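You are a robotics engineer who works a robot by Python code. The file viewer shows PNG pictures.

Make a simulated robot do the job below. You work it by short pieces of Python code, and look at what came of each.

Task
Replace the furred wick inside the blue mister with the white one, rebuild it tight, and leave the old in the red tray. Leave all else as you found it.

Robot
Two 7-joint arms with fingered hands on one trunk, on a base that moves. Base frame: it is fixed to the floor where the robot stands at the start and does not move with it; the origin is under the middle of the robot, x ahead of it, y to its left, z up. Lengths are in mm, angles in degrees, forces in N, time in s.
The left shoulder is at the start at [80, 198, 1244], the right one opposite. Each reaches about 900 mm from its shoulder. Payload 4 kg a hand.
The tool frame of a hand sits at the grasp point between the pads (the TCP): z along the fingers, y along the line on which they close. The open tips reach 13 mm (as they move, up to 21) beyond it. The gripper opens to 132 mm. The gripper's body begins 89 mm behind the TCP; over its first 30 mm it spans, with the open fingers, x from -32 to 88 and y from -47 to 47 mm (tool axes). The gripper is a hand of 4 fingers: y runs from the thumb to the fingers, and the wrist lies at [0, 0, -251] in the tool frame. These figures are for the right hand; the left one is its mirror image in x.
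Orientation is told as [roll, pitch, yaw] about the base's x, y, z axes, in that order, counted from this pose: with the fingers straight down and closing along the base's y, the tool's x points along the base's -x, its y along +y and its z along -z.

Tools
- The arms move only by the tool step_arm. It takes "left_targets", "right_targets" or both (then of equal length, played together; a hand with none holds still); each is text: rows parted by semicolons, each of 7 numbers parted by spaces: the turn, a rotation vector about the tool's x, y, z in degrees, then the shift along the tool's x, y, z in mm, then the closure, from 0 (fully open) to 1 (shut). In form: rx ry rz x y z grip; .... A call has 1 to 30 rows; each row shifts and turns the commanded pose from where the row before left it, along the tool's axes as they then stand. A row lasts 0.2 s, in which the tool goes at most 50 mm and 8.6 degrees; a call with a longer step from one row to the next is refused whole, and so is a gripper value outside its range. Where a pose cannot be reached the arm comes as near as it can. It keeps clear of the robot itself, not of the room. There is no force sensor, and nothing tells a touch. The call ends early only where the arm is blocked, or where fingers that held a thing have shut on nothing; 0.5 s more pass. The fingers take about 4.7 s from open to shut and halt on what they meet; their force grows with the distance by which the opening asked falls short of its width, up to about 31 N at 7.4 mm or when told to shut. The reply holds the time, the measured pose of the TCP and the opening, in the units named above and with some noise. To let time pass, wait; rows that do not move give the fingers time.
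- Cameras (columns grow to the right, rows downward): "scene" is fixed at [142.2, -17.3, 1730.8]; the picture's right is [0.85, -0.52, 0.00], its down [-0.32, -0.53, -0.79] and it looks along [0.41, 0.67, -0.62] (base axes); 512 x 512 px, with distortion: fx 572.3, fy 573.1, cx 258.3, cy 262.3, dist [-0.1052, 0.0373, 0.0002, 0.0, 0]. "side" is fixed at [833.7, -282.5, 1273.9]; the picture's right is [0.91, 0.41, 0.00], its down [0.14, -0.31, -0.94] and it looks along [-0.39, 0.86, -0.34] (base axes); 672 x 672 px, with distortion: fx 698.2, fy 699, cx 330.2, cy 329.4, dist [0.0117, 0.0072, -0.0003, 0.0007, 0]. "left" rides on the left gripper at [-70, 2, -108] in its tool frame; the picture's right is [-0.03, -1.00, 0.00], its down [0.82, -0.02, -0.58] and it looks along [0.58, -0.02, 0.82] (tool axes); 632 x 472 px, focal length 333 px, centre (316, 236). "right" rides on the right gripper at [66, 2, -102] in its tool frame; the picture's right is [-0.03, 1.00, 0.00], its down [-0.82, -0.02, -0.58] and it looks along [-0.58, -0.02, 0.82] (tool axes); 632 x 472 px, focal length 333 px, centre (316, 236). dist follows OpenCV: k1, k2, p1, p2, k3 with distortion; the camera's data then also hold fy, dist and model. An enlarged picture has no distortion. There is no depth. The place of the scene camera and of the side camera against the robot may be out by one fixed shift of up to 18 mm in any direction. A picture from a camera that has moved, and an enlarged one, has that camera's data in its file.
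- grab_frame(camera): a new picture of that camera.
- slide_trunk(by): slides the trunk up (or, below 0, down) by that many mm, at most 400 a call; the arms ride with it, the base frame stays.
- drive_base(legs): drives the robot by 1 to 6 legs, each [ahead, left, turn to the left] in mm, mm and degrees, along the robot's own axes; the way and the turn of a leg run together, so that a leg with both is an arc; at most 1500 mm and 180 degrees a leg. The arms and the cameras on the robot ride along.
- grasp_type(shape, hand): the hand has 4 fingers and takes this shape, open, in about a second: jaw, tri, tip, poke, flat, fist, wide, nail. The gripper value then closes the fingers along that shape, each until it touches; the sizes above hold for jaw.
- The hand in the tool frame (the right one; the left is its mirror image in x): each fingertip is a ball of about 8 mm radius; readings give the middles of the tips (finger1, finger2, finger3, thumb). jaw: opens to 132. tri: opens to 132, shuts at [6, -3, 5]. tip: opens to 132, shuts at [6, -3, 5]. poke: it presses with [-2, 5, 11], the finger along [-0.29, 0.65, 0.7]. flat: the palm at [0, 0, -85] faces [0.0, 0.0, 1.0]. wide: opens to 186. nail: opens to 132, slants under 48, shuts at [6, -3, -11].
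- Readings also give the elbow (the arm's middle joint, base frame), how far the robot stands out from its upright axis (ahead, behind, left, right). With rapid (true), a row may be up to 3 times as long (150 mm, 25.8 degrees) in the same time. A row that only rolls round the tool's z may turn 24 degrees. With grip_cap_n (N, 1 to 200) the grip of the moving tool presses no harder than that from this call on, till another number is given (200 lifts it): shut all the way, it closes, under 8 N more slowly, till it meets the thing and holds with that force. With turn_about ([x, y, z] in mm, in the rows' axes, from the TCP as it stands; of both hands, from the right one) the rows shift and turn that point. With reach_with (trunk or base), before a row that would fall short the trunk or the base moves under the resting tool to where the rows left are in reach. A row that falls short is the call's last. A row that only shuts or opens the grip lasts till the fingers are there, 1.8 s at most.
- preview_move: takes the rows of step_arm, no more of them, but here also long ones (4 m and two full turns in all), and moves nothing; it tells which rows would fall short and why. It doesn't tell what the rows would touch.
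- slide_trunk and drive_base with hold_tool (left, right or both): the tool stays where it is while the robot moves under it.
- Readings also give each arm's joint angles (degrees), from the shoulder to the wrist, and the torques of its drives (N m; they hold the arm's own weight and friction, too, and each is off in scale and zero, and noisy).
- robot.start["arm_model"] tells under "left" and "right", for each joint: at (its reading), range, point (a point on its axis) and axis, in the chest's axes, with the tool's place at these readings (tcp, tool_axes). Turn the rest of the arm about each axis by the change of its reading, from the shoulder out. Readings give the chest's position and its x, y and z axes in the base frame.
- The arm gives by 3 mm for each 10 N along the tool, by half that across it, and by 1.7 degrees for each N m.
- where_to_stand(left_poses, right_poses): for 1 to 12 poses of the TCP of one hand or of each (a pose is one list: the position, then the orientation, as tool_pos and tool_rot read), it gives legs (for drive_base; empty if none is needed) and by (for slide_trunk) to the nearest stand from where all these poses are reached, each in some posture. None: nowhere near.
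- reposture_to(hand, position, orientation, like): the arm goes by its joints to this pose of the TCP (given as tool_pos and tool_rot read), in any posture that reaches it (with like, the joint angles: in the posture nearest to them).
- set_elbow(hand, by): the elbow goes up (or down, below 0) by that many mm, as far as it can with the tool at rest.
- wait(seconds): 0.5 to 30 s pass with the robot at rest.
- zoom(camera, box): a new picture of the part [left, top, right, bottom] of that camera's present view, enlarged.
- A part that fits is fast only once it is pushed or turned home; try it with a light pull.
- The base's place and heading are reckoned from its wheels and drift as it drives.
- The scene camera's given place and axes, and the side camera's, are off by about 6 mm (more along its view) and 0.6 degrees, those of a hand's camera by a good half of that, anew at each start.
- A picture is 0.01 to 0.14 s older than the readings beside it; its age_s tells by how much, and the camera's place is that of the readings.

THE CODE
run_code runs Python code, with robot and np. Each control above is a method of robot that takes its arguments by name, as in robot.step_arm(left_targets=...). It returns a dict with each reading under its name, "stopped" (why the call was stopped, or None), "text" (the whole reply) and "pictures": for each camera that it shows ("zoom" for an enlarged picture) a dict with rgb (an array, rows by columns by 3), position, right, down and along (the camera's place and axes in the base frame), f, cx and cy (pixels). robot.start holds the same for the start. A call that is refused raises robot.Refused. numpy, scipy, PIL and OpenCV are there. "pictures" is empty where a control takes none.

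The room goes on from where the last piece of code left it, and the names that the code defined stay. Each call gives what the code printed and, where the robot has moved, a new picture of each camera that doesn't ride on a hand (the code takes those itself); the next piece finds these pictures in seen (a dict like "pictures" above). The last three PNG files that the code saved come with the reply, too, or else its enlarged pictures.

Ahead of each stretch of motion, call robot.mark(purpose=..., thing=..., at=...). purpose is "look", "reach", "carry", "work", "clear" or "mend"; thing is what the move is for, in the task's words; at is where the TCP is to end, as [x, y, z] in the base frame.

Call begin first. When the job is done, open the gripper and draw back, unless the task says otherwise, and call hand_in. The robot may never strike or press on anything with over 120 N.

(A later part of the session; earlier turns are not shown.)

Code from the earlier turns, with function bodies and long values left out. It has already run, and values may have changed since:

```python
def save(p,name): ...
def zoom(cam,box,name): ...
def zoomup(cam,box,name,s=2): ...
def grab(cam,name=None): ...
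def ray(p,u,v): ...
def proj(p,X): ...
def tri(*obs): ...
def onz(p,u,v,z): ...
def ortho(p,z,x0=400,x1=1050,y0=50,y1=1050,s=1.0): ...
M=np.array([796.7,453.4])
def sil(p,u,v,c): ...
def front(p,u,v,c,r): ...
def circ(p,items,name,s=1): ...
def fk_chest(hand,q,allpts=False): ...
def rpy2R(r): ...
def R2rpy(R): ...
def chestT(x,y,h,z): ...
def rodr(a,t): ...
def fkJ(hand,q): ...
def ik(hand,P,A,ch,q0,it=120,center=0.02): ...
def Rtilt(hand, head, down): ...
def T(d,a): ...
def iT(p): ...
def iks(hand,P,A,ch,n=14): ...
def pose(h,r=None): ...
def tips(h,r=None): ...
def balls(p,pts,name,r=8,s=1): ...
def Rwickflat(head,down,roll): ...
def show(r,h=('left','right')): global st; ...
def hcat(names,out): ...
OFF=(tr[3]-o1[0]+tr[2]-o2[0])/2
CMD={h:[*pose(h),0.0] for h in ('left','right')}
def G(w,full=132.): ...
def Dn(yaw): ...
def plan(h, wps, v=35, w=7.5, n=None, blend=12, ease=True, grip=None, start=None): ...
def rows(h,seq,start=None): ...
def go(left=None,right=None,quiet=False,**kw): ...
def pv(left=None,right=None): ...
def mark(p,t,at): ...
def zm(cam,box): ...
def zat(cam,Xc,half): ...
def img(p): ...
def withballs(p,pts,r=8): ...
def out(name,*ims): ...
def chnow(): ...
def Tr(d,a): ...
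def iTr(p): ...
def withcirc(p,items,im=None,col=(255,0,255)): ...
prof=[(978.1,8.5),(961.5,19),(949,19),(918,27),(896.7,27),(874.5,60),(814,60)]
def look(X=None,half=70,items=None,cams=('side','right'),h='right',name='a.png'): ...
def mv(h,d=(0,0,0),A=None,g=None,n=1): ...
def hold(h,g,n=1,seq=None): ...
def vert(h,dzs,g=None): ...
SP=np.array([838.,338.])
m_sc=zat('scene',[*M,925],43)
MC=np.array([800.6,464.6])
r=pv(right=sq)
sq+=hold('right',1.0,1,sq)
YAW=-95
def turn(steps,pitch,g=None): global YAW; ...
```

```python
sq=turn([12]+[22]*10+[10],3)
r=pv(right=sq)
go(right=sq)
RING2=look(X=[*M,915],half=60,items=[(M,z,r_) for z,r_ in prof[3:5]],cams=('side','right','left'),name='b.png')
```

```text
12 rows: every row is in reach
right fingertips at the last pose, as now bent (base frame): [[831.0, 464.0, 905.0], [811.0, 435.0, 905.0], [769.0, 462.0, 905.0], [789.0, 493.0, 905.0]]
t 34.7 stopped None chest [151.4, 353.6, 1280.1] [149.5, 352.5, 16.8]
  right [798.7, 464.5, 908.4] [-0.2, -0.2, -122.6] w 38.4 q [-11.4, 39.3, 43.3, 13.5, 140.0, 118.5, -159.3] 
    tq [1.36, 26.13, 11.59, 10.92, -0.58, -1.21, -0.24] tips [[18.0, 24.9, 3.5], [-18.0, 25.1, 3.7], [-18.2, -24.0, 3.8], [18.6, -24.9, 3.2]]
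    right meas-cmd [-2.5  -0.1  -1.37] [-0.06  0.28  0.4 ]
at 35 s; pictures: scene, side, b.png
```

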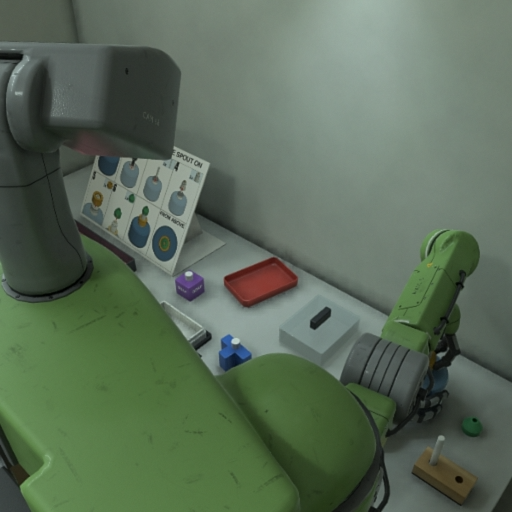

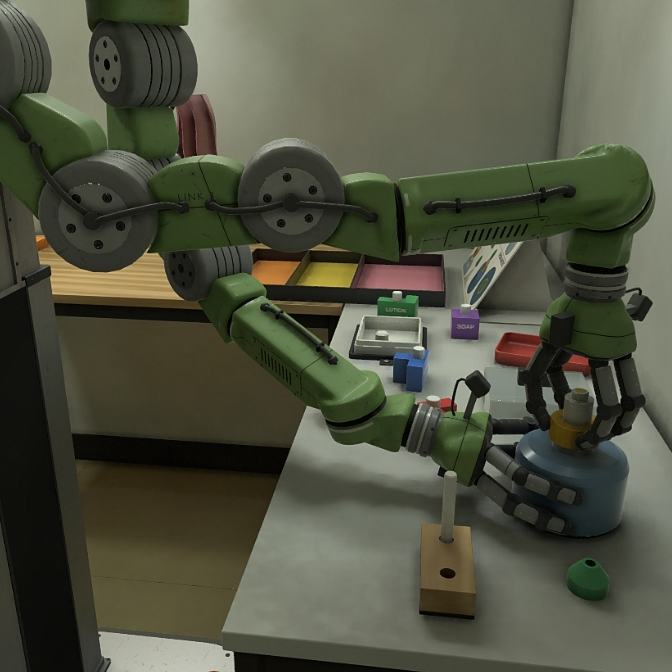

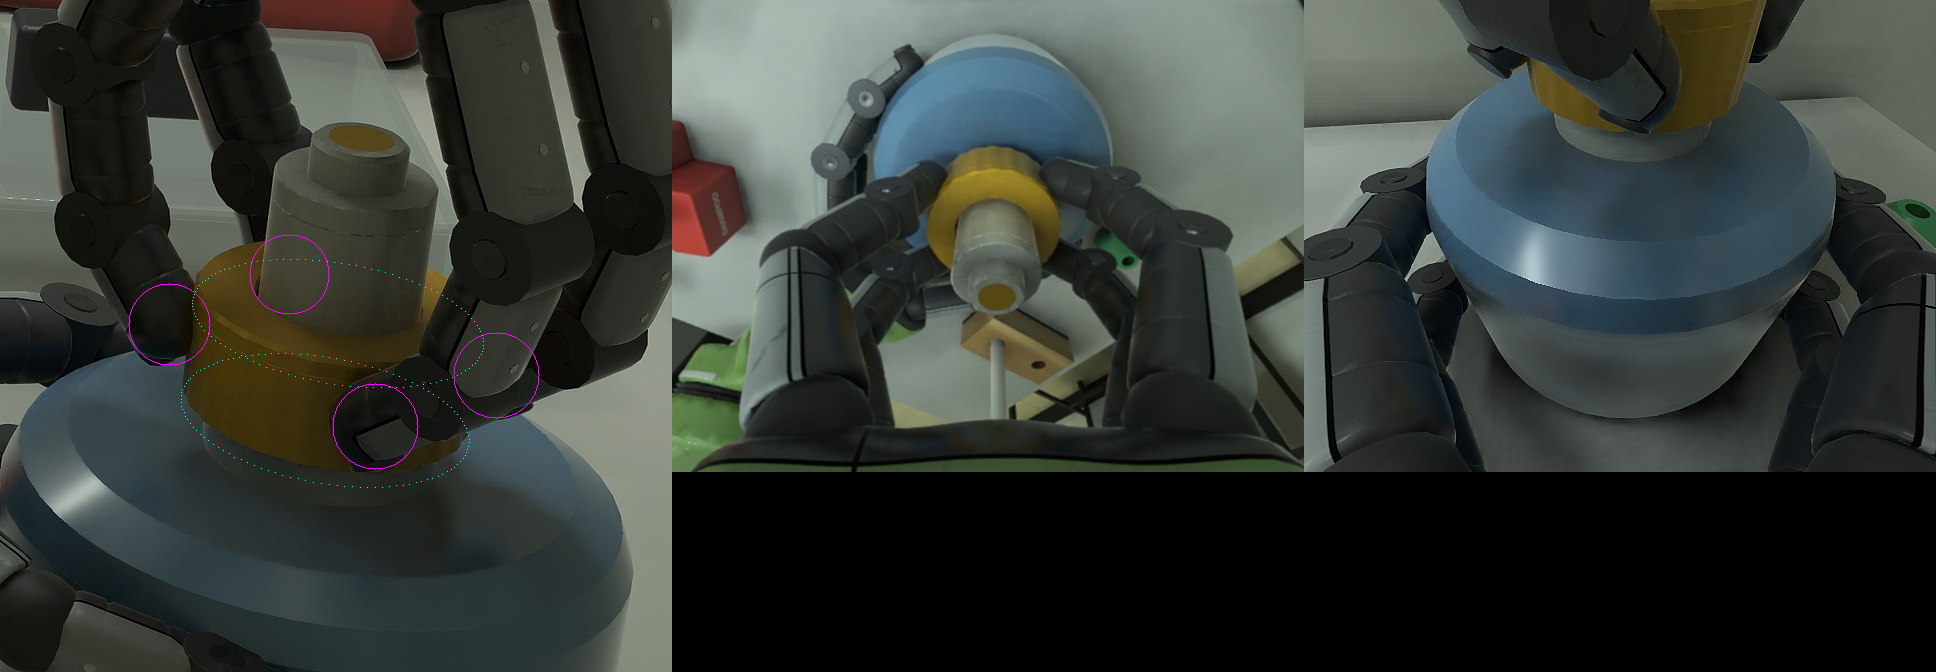

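```python
go(right=vert('right',[1.5,3]))
RING3=look(X=[*M,915],half=60,items=[(M,z,r_) for z,r_ in prof[3:5]],cams=('side','left'),name='b.png')
```

```text
t 35.6 stopped None chest [152.2, 354.5, 1280.8] [149.5, 352.5, 16.8]
  right [798.8, 464.4, 908.6] [-0.2, -0.3, -122.6] w 38.4 q [-11.4, 39.3, 43.4, 13.4, 139.9, 118.6, -159.4] 
    tq [1.49, 27.68, 12.5, 11.87, -0.64, -0.78, -0.23] tips [[18.0, 24.9, 3.5], [-18.0, 25.1, 3.7], [-18.2, -24.0, 3.8], [18.6, -24.9, 3.2]]
    right meas-cmd [-2.4  -0.2  -4.17] [-0.14  0.33  0.4 ]
at 36 s; pictures: scene, side, b.png
```

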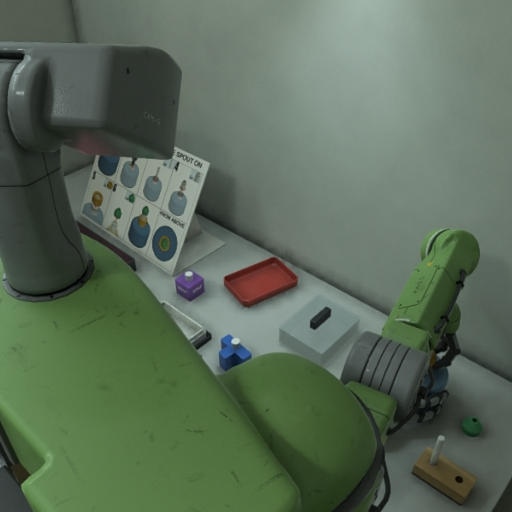

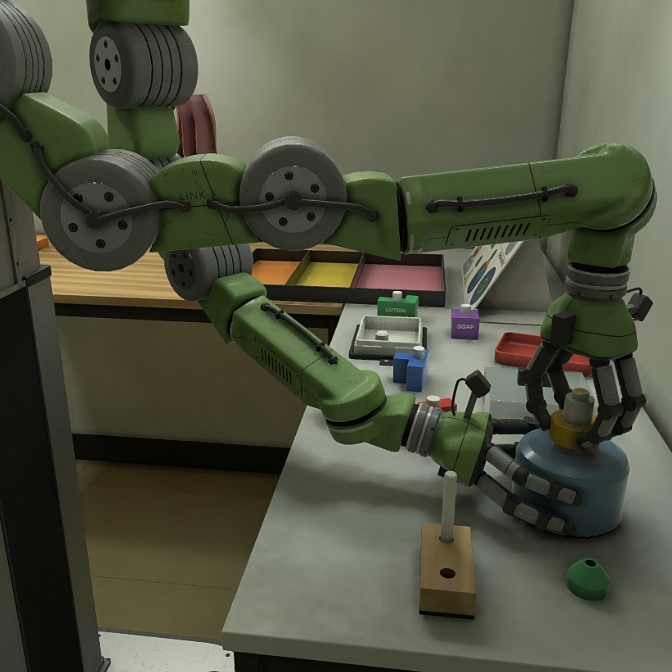

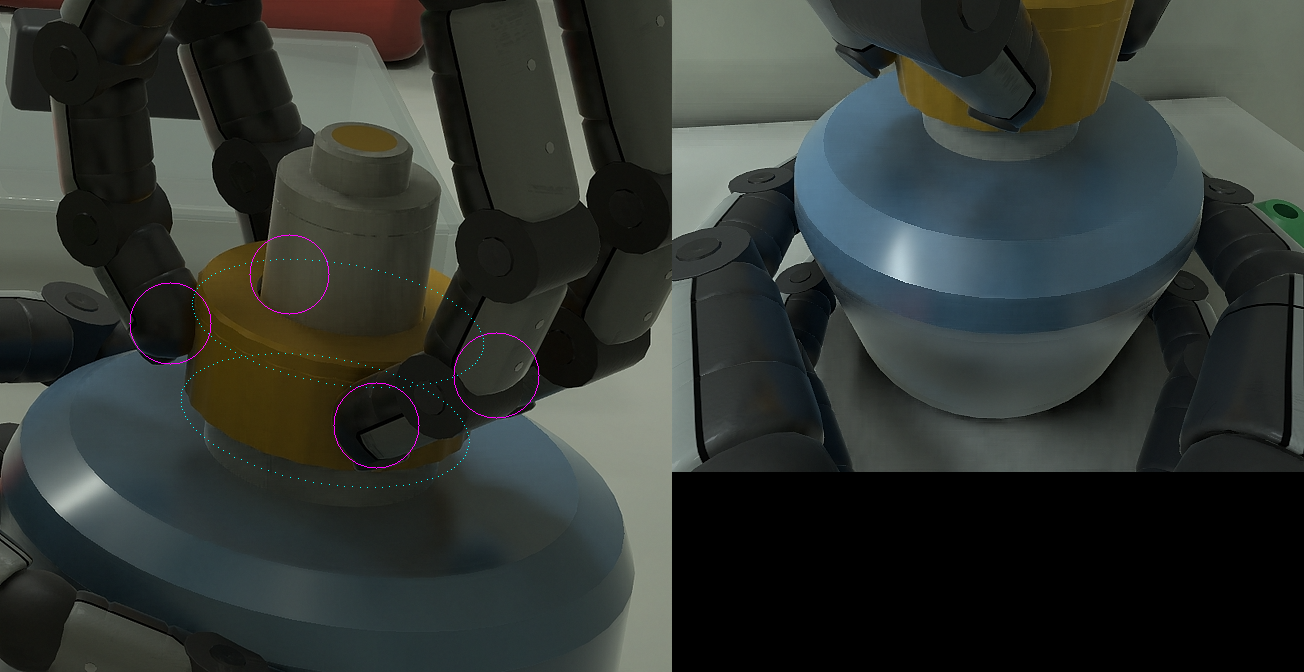

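```python
sq=mv('right',(-0.5,0,-2.5)); sq+=hold('right',G(58),1,sq)
go(right=sq)
go(right=turn([-12]+[-23]*13+[-14],0))
sq=hold('right',1.0,1); go(right=sq,grip_cap_n=20)
print(YAW,CMD['right'][0])
go(right=turn([10]+[22]*5+[10],5))
RING4=look(X=[*M,915],half=60,items=[(M,z,r_) for z,r_ in prof[3:5]],cams=('side','right','left'),name='b.png')
```

```text
t 37.2 stopped None chest [152.3, 353.9, 1279.4] [149.5, 352.5, 16.7]
  right [800.9, 463.1, 909.7] [-0.3, -0.1, -122.8] w 57.9 q [-11.3, 39.6, 43.3, 13.4, 139.9, 118.6, -159.2] 
    tq [-0.41, 22.09, 9.46, 8.29, -0.16, -0.14, -0.21] tips [[18.3, 35.2, 4.9], [-18.3, 35.7, 5.2], [-18.1, -37.8, 5.3], [18.1, -36.8, 4.5]]
    right meas-cmd [ 0.2  -1.5  -0.57] [0.08 0.31 0.2 ]
t 40.7 stopped None chest [152.4, 353.9, 1279.4] [149.5, 352.5, 16.7]
  right [799.3, 463.2, 910.8] [0.0, -0.2, -88.3] w 57.9 q [-11.5, 49.2, 4.4, 55.1, 126.4, 139.1, 153.2] 
    tq [-0.39, 22.14, 8.95, 8.55, -0.14, -0.04, -0.19] tips [[18.3, 35.2, 4.9], [-17.9, 36.4, 4.6], [-18.1, -37.8, 5.3], [18.1, -36.8, 4.5]]
    right meas-cmd [-1.4  -1.4   0.53] [-0.2  -0.01 -0.3 ]
t 42.7 stopped None chest [152.6, 354.0, 1279.3] [149.5, 352.5, 16.8]
  right [798.9, 463.1, 910.3] [0.1, 0.0, -87.9] w 38.0 q [-11.5, 49.0, 4.5, 55.2, 126.4, 139.3, 152.7] 
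    tq [0.1, 25.16, 10.32, 10.34, -0.3, -0.2, -0.24] tips [[18.0, 26.5, 3.8], [-17.8, 24.8, 4.7], [-17.6, -24.9, 4.0], [20.0, -26.3, 4.8]]
    right meas-cmd [-1.8  -1.5   0.03] [ 0.  -0.1  0.1]
-88 [800.7  464.6  910.27]
t 44.4 stopped None chest [151.4, 354.6, 1280.1] [149.5, 352.5, 16.8]
  right [799.0, 464.9, 911.0] [0.2, 0.2, 42.1] w 38.0 q [-11.4, 43.6, 19.1, 43.5, 129.8, 134.9, 25.7] 
    tq [0.78, 24.9, 10.84, 9.59, -0.5, -0.28, -0.24] tips [[18.0, 26.5, 3.8], [-17.8, 24.8, 4.7], [-17.6, -24.9, 4.0], [20.0, -26.3, 4.8]]
    right meas-cmd [-1.7   0.3  -1.07] [0.01 0.28 0.1 ]
at 44 s; pictures: scene, side, b.png
```

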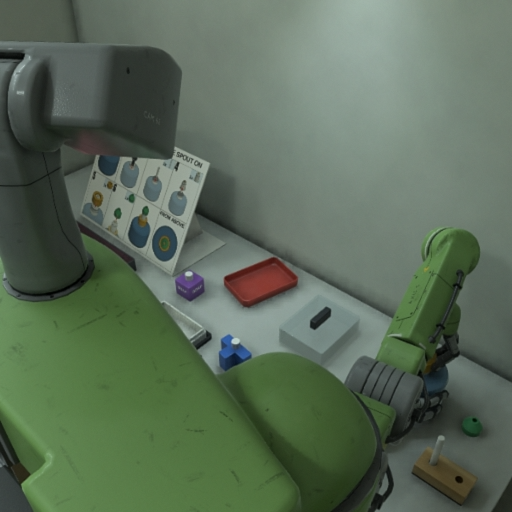

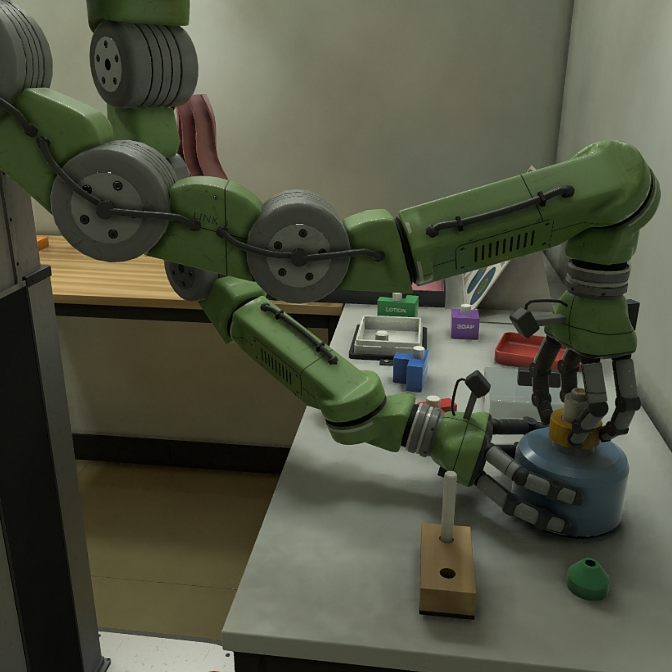

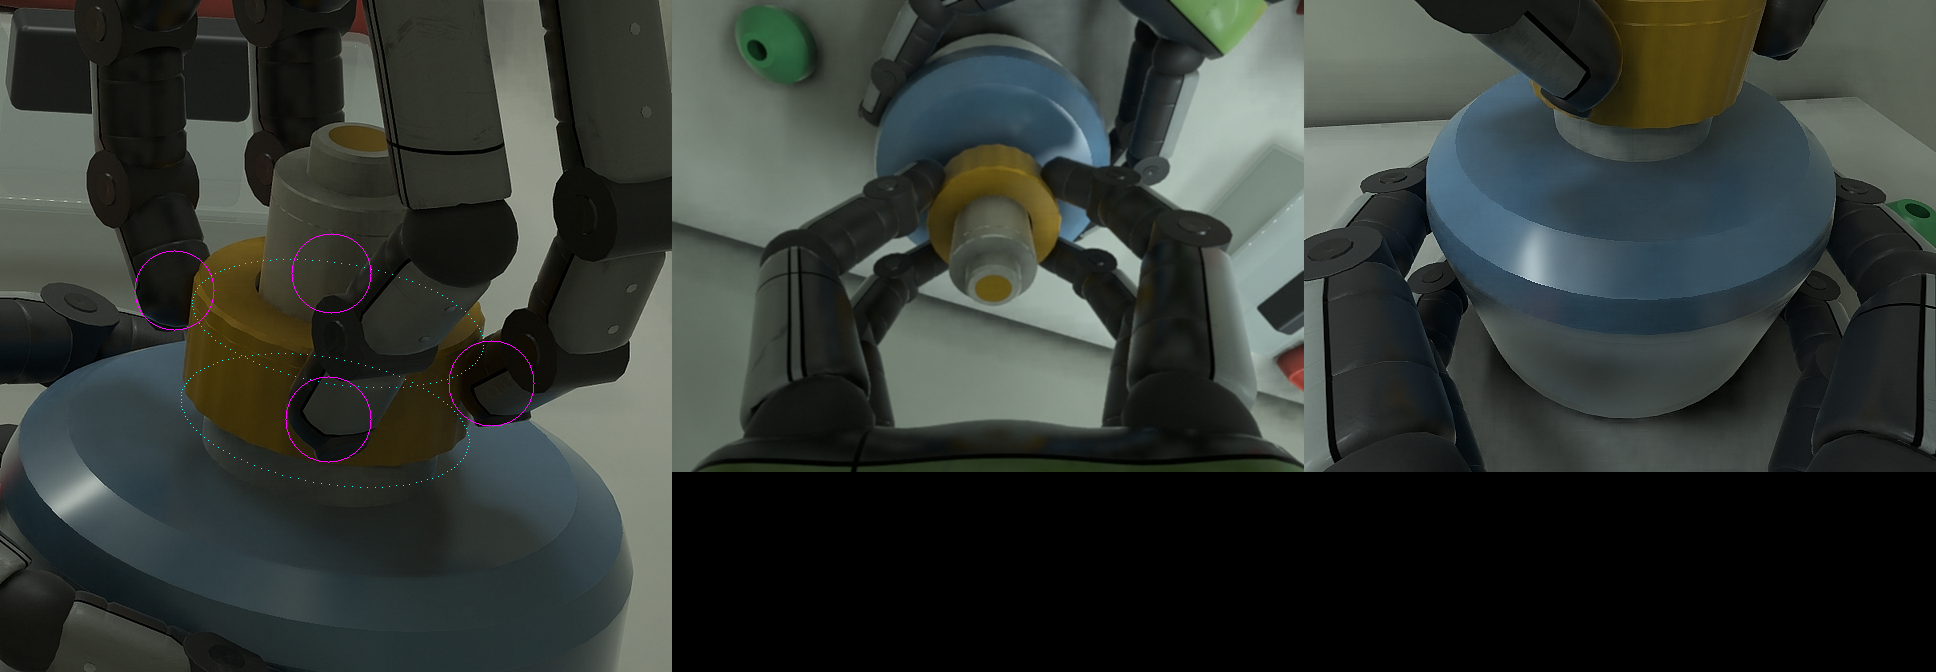

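```python
go(right=turn([10,20,22,22,16,8],6))
RING5=look(X=[*M,915],half=60,items=[(M,z,r_) for z,r_ in prof[3:5]],cams=('side','right','left'),name='b.png')
```

```text
t 46.0 stopped None chest [152.0, 354.5, 1280.1] [149.5, 352.5, 16.7]
  right [797.4, 464.7, 911.8] [0.2, -0.2, 140.1] w 37.7 q [-11.5, 40.2, 31.5, 30.8, 133.9, 128.8, -68.0] 
    tq [1.27, 26.18, 11.03, 10.61, -0.56, -0.96, -0.19] tips [[18.0, 26.5, 3.8], [-17.8, 24.8, 4.7], [-17.6, -24.9, 4.0], [20.0, -26.3, 4.8]]
    right meas-cmd [-3.3   0.1  -1.91] [-0.02  0.28  0.1 ]
at 46 s; pictures: scene, side, b.png
```

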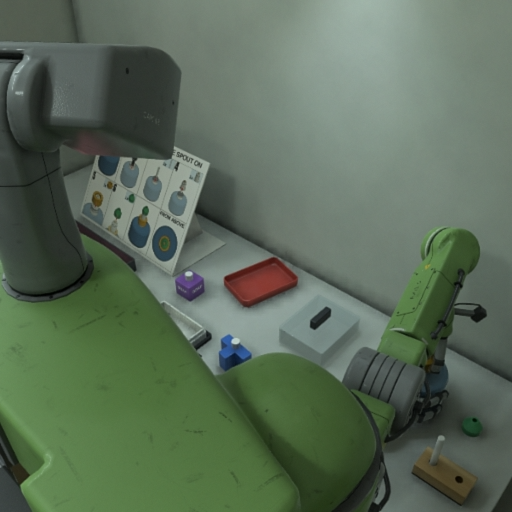

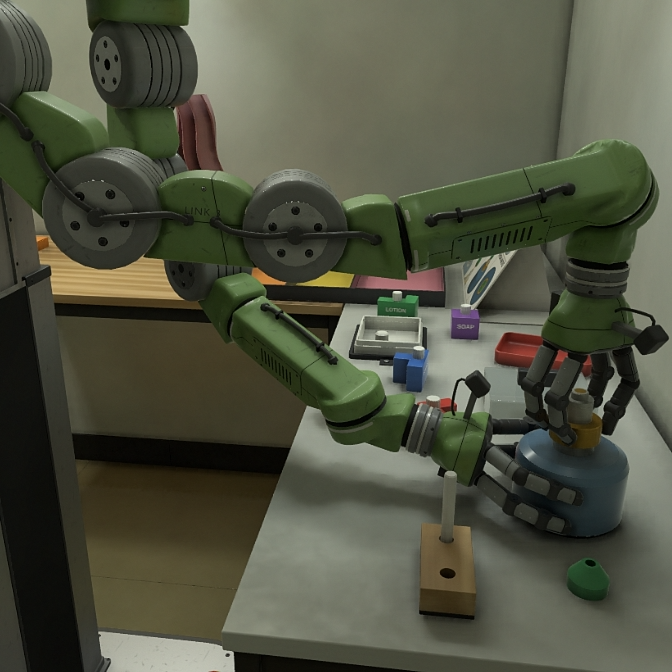

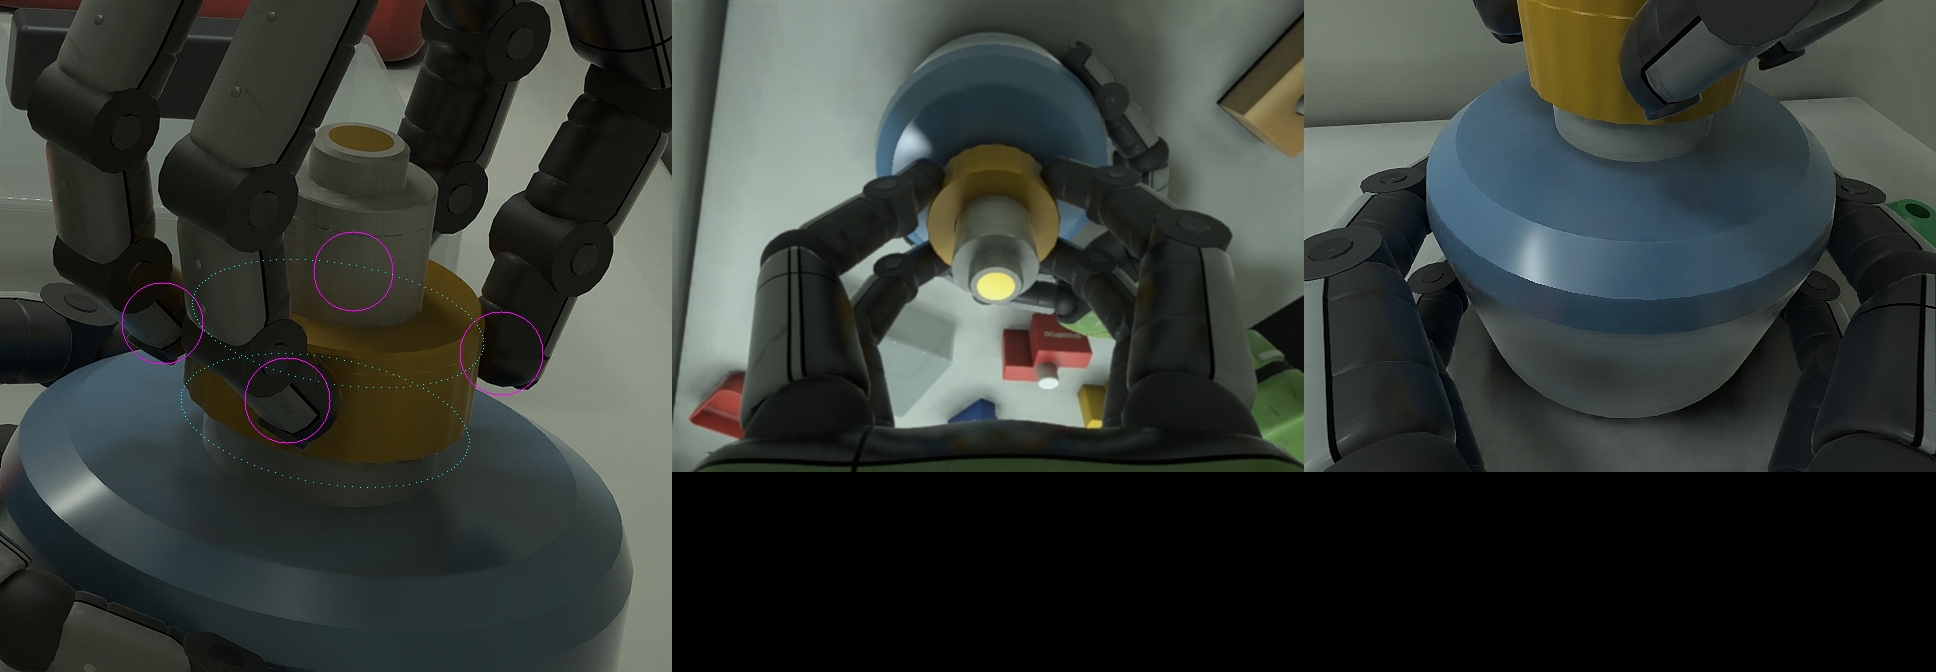

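```python
go(right=turn([10,20,22,22,16,8],3))
RING6=look(X=[*M,915],half=60,items=[(M,z,r_) for z,r_ in prof[3:5]],cams=('side','right','left'),name='b.png')
```

```text
t 47.9 stopped None chest [152.1, 354.4, 1280.1] [149.5, 352.5, 16.8]
  right [799.0, 463.9, 911.5] [-0.2, 0.0, -121.9] w 37.7 q [-11.4, 38.8, 43.2, 15.5, 138.9, 120.4, -161.2] 
    tq [0.04, 27.39, 11.51, 10.78, -0.22, -0.77, -0.25] tips [[18.0, 26.5, 3.8], [-17.8, 24.8, 4.7], [-17.6, -24.9, 4.0], [18.2, -25.5, 5.2]]
    right meas-cmd [-1.7  -0.7  -3.02] [0.11 0.17 0.1 ]
at 48 s; pictures: scene, side, b.png
```

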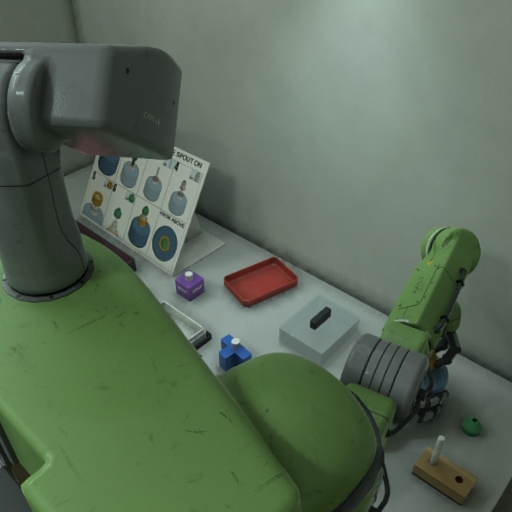

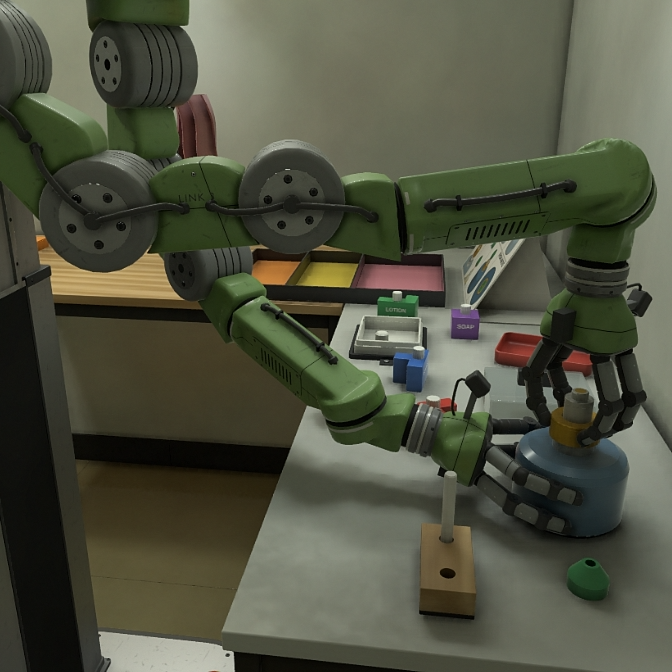

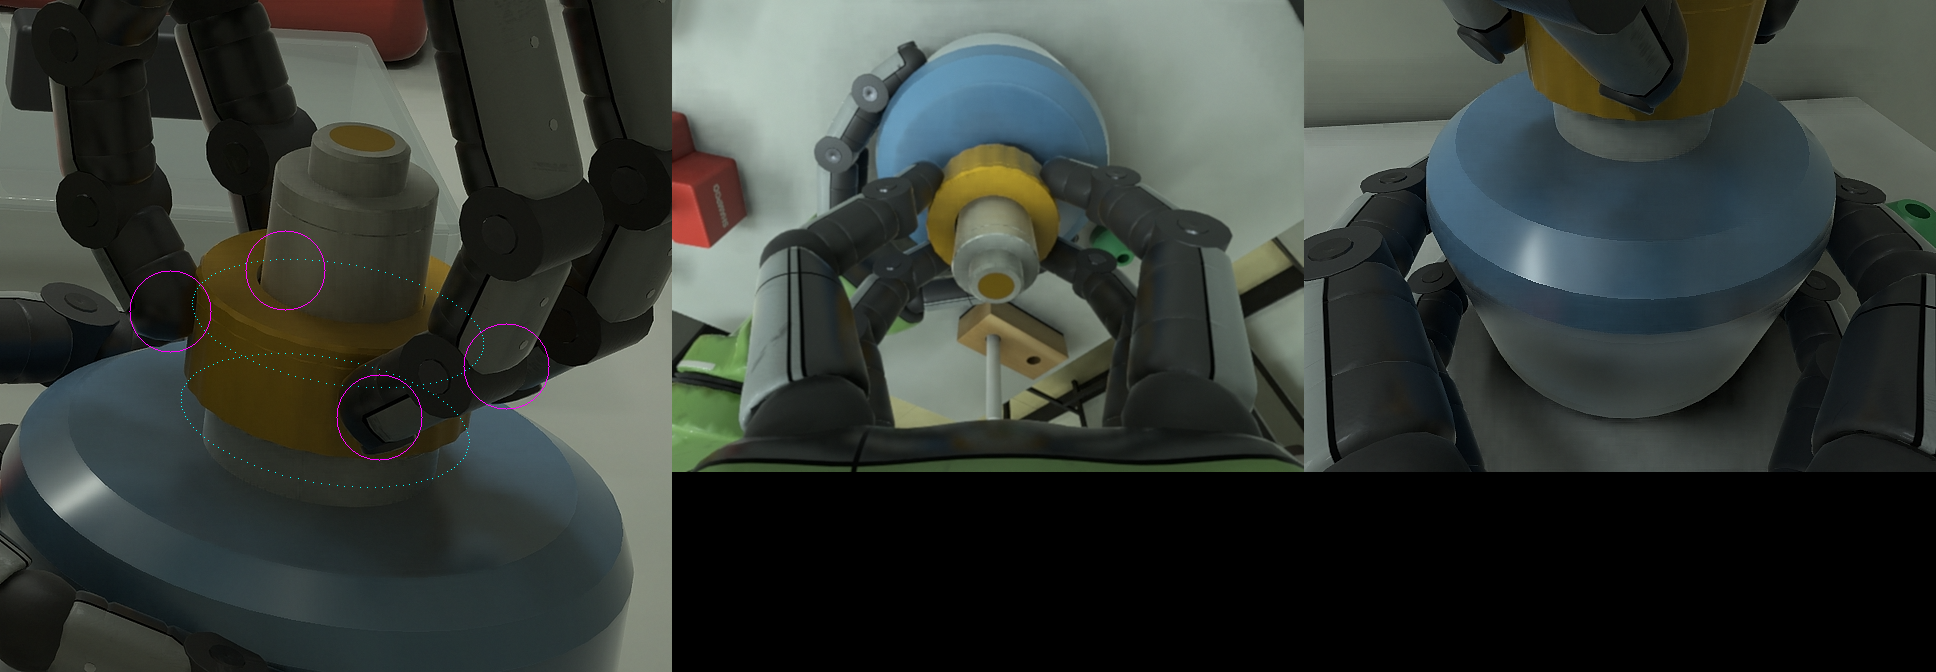

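```python
sq=mv('right',(0,0,-2.0)); sq+=hold('right',G(58),1,sq)
sq0=CMD['right']; CMD['right']=list(sq[-1]); s2=turn([-12]+[-23]*11+[-12],0); CMD['right']=sq0
sq+=s2; sq+=hold('right',1.0,1,sq)
go(right=sq,grip_cap_n=20); print(YAW)
go(right=turn([10,20,22,20,10],8))
RING7=look(X=[*M,915],half=60,items=[(M,z,r_) for z,r_ in prof[3:5]],cams=('side','right','left'),name='b.png')
```

```text
t 53.7 stopped None chest [151.8, 354.2, 1280.1] [149.5, 352.5, 16.7]
  right [799.3, 463.7, 911.6] [-0.2, -0.1, -39.1] w 37.1 q [-11.5, 47.8, 8.1, 52.4, 126.7, 138.7, 104.2] 
    tq [-0.61, 24.75, 9.18, 8.71, -0.08, -0.19, -0.22] tips [[17.8, 27.1, 5.2], [-17.8, 24.8, 4.7], [-18.6, -25.1, 4.5], [19.5, -26.7, 4.0]]
    right meas-cmd [-1.4  -0.9  -0.92] [-0.22  0.05 -0.1 ]
-39
t 55.3 stopped None chest [152.8, 354.1, 1280.4] [149.5, 352.5, 16.8]
  right [800.5, 465.2, 913.6] [0.2, 0.1, 43.3] w 35.9 q [-11.4, 44.1, 18.0, 44.7, 129.2, 135.8, 23.9] 
    tq [0.15, 24.41, 9.6, 9.26, -0.38, 0.2, -0.26] tips [[17.8, 27.1, 5.2], [-17.8, 24.8, 4.7], [-18.6, -25.1, 4.5], [19.2, -25.1, 5.7]]
    right meas-cmd [-0.2   0.6  -0.74] [0.08 0.21 0.3 ]
at 55 s; pictures: scene, side, b.png
```

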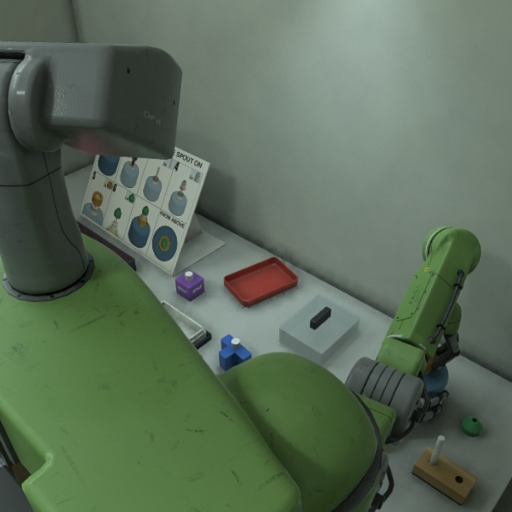

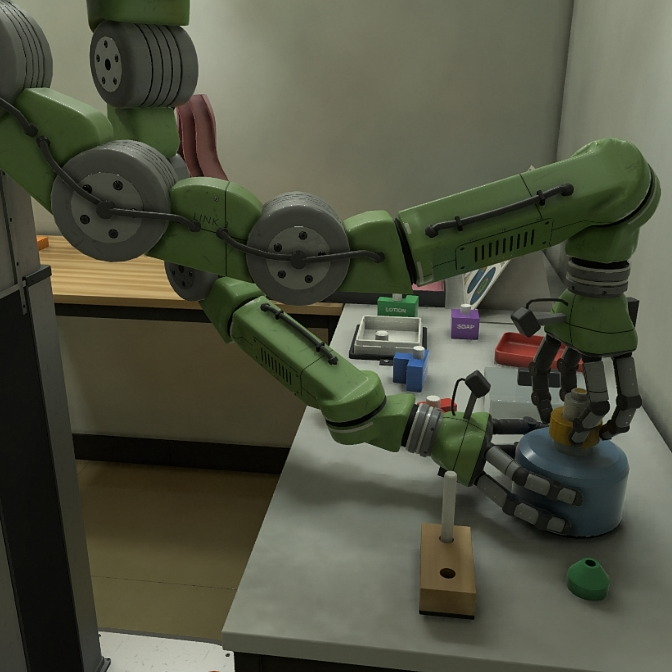

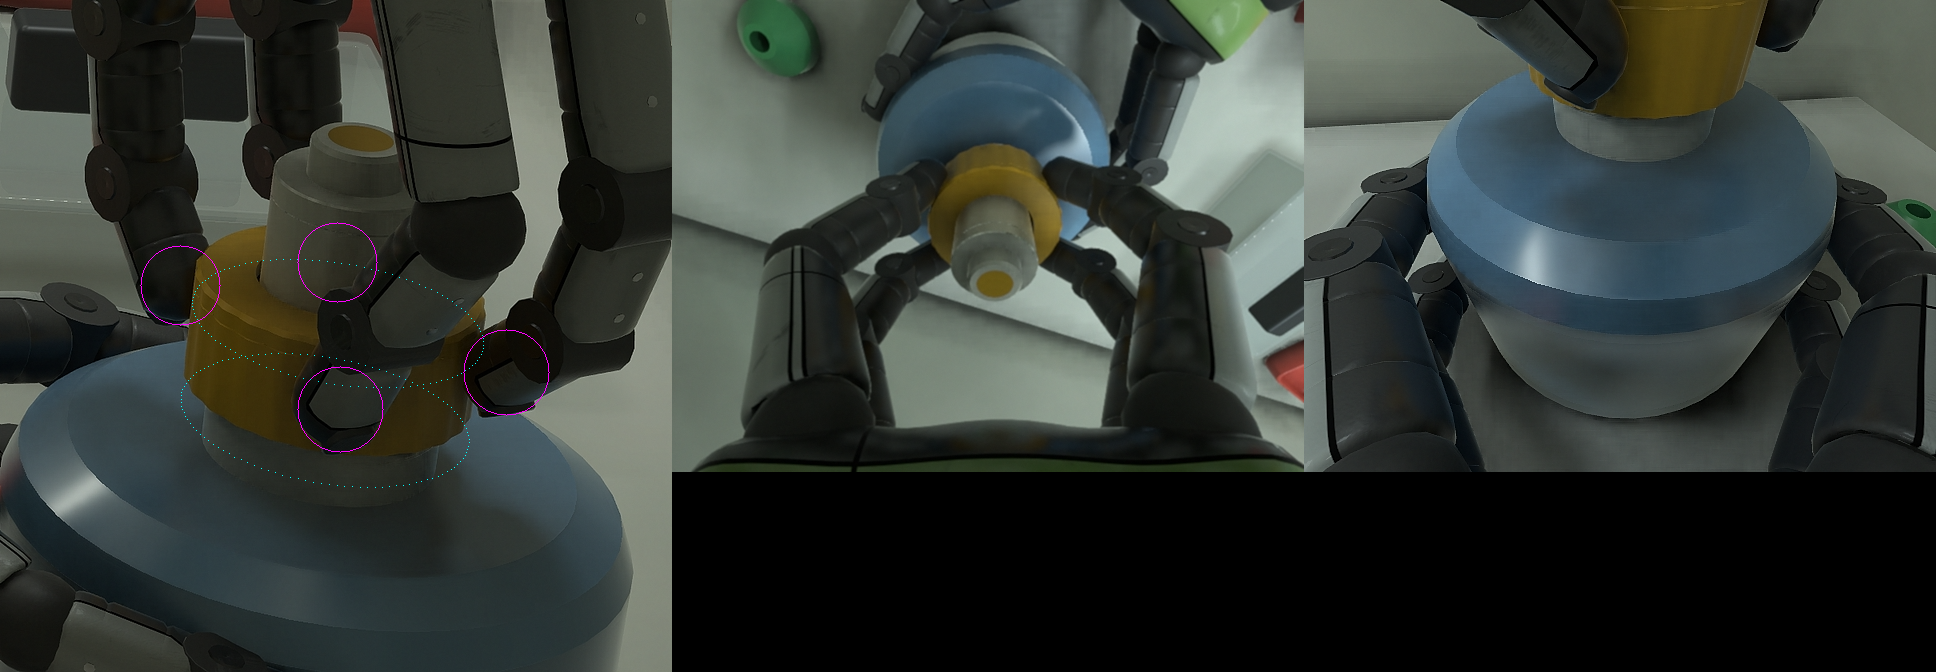

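```python
r=go(right=turn([10,20,22,22,16,6],6))
RING8=look(X=[*M,915],half=60,items=[(M,z,r_) for z,r_ in prof[3:5]],cams=('side','right','left'),name='a.png')
if r['right_joint torques'][1]>23.6:
    r=go(right=turn([10,20,22,22,16,8],4))
    RING9=look(X=[*M,915],half=60,items=[(M,z,r_) for z,r_ in prof[3:5]],cams=('side','right','left'),name='b.png')
print(YAW)
```

```text
t 56.9 stopped None chest [152.3, 355.1, 1284.4] [149.5, 352.5, 16.8]
  right [799.1, 464.9, 913.2] [0.2, 0.1, 139.2] w 35.9 q [-11.6, 39.9, 30.3, 32.9, 133.3, 129.3, -67.5] 
    tq [1.59, 25.57, 11.59, 10.67, -0.8, -0.69, -0.23] tips [[17.8, 27.1, 5.2], [-17.8, 24.8, 4.7], [-18.6, -25.1, 4.5], [19.2, -25.1, 5.7]]
    right meas-cmd [-1.6   0.3  -2.74] [-0.22  0.06  0.2 ]
t 58.6 stopped None chest [150.8, 355.0, 1287.3] [149.5, 352.4, 16.7]
  right [798.8, 464.4, 917.5] [0.0, 0.1, -122.8] w 36.2 q [-11.4, 38.8, 42.2, 16.6, 138.9, 120.3, -160.2] 
    tq [0.06, 21.99, 9.54, 8.75, -0.12, -0.06, -0.18] tips [[17.8, 27.1, 5.2], [-17.8, 24.8, 4.7], [-18.6, -25.1, 4.5], [19.2, -25.1, 5.7]]
    right meas-cmd [-1.9  -0.2   0.47] [ 0.08 -0.05  0.2 ]
237
at 59 s; pictures: scene, side, a.png, b.png
```

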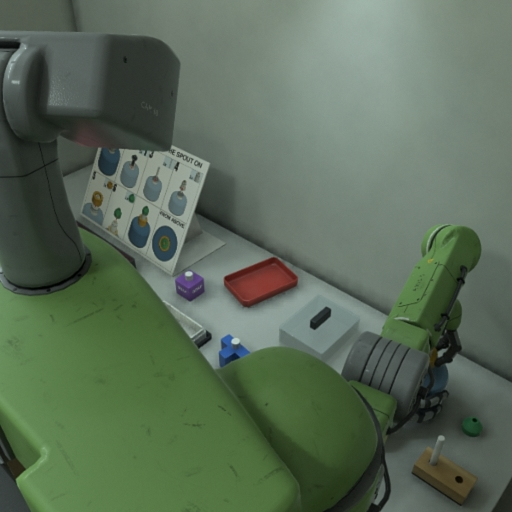

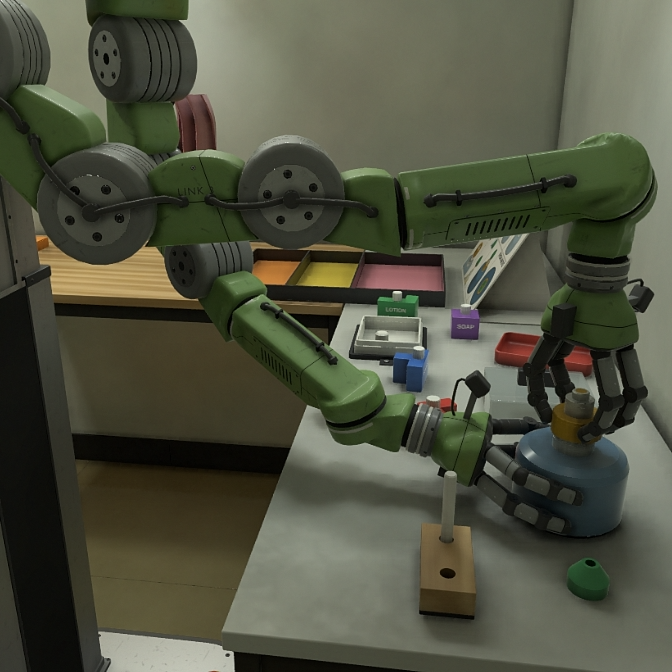

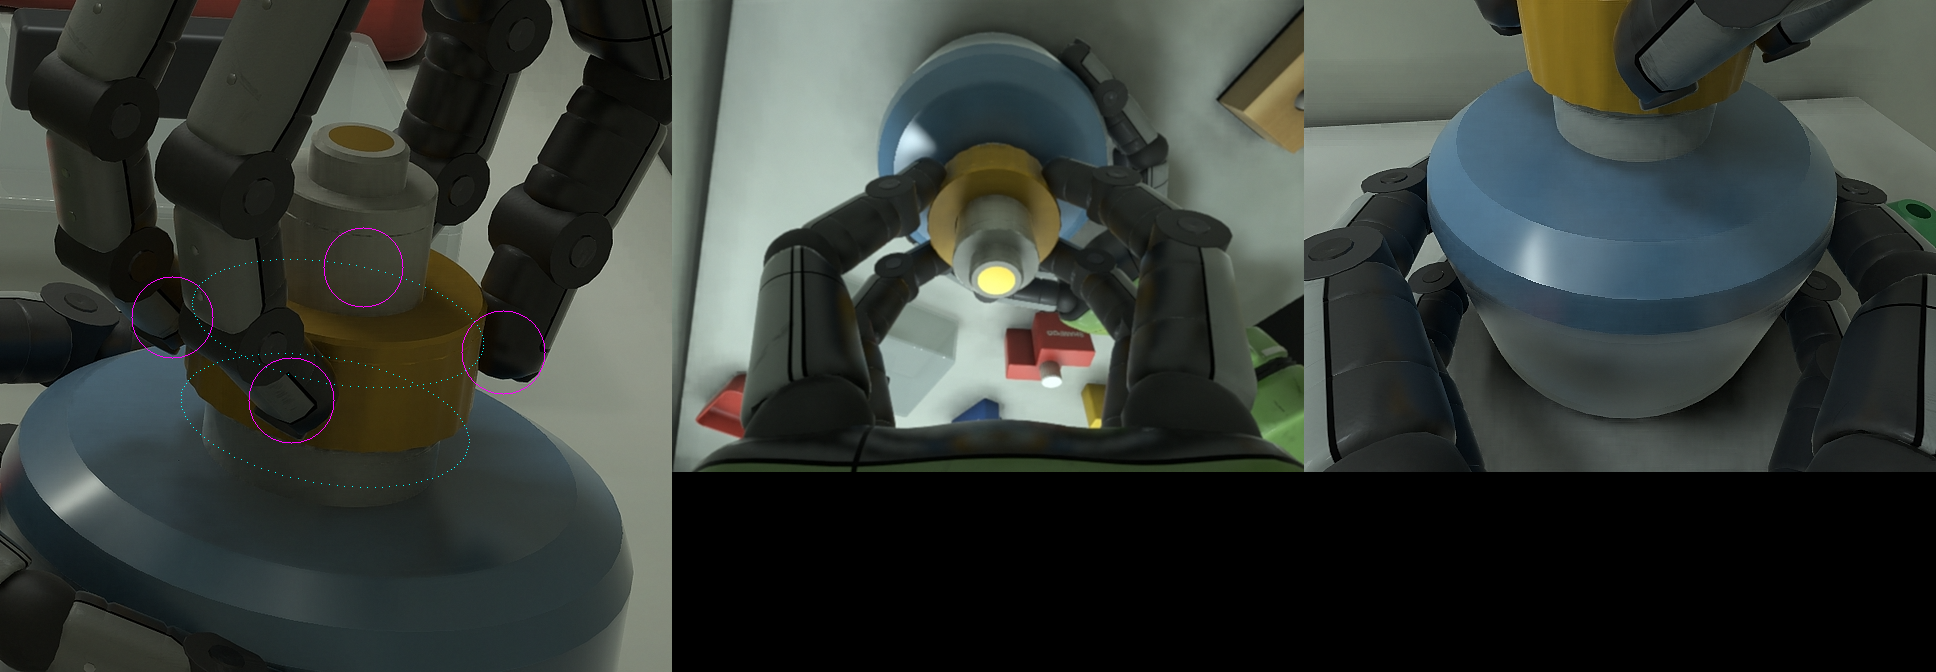

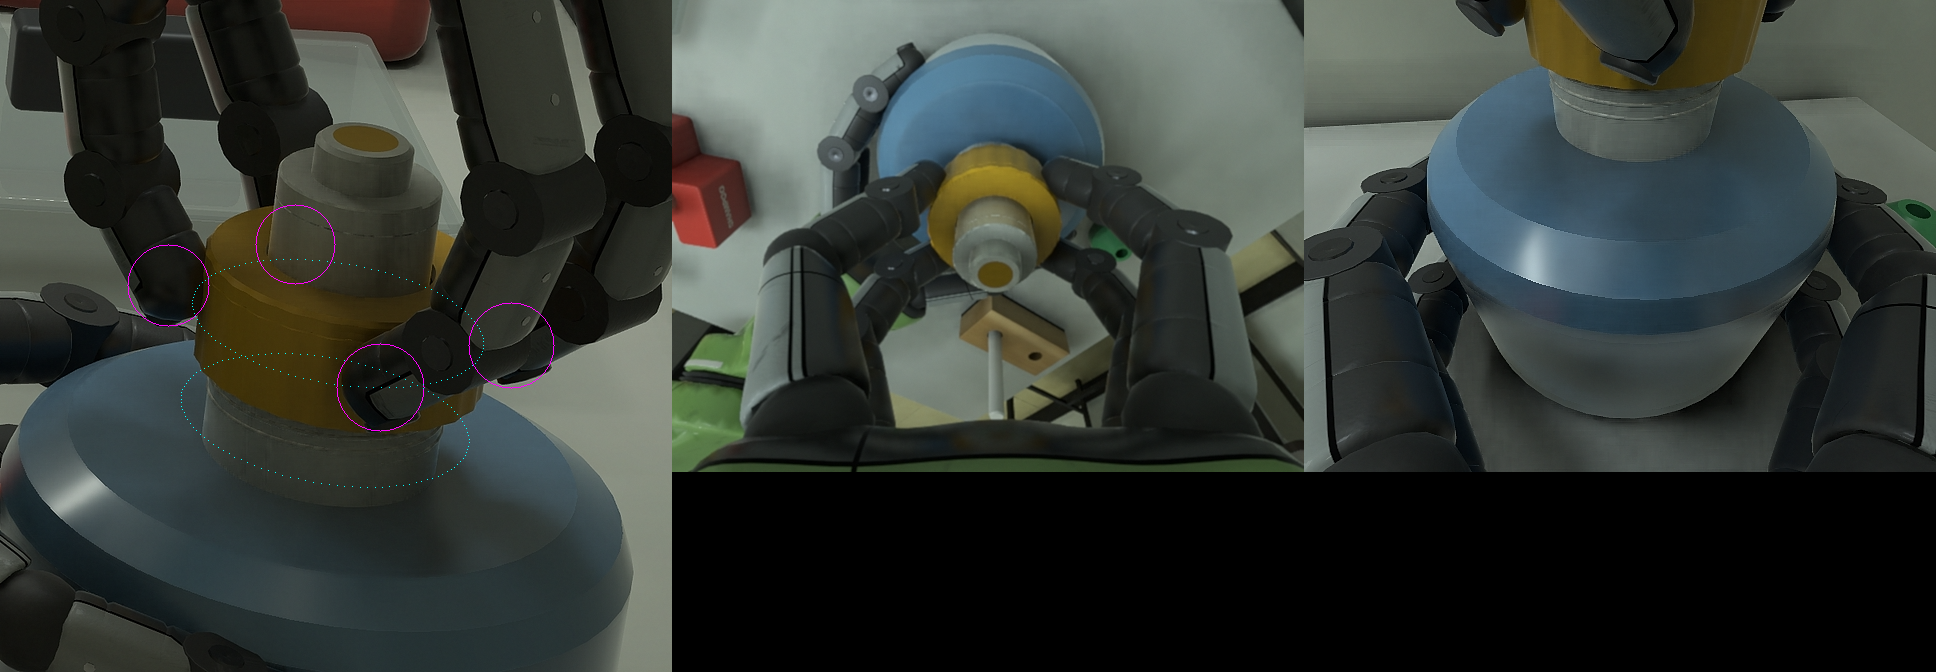

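```python
RING_FREE_CMD=CMD['right'][0].copy()
P,A,g=CMD['right']; P=P+[-1.0,0.7,0]
sq=[(P+[0,0,dz],A,g) for dz in (3,8,15,24,34,45,55,61)]
mark('carry','yellow ring',sq[-1][0]); go(right=sq)
RING10=look(X=[*M,940],half=70,items=[(M,z,r_) for z,r_ in [(957.4,6),(949,15)]],cams=('side','right','left'),name='b.png')
```

```text
t 61.4 stopped None chest [151.6, 354.6, 1284.1] [149.5, 352.5, 16.7]
  right [800.8, 464.4, 977.4] [0.0, 0.1, -122.9] w 36.6 q [-11.5, 41.0, 48.3, 14.7, 132.7, 130.5, -166.1] 
    tq [-0.51, 22.13, 9.09, 8.72, -0.06, -0.15, -0.25] tips [[17.8, 27.1, 5.2], [-17.8, 24.8, 4.7], [-18.6, -25.1, 4.5], [17.6, -25.7, 4.9]]
    right meas-cmd [ 1.1  -0.9  -0.63] [ 0.08 -0.05  0.1 ]
at 61 s; pictures: scene, side, b.png
```

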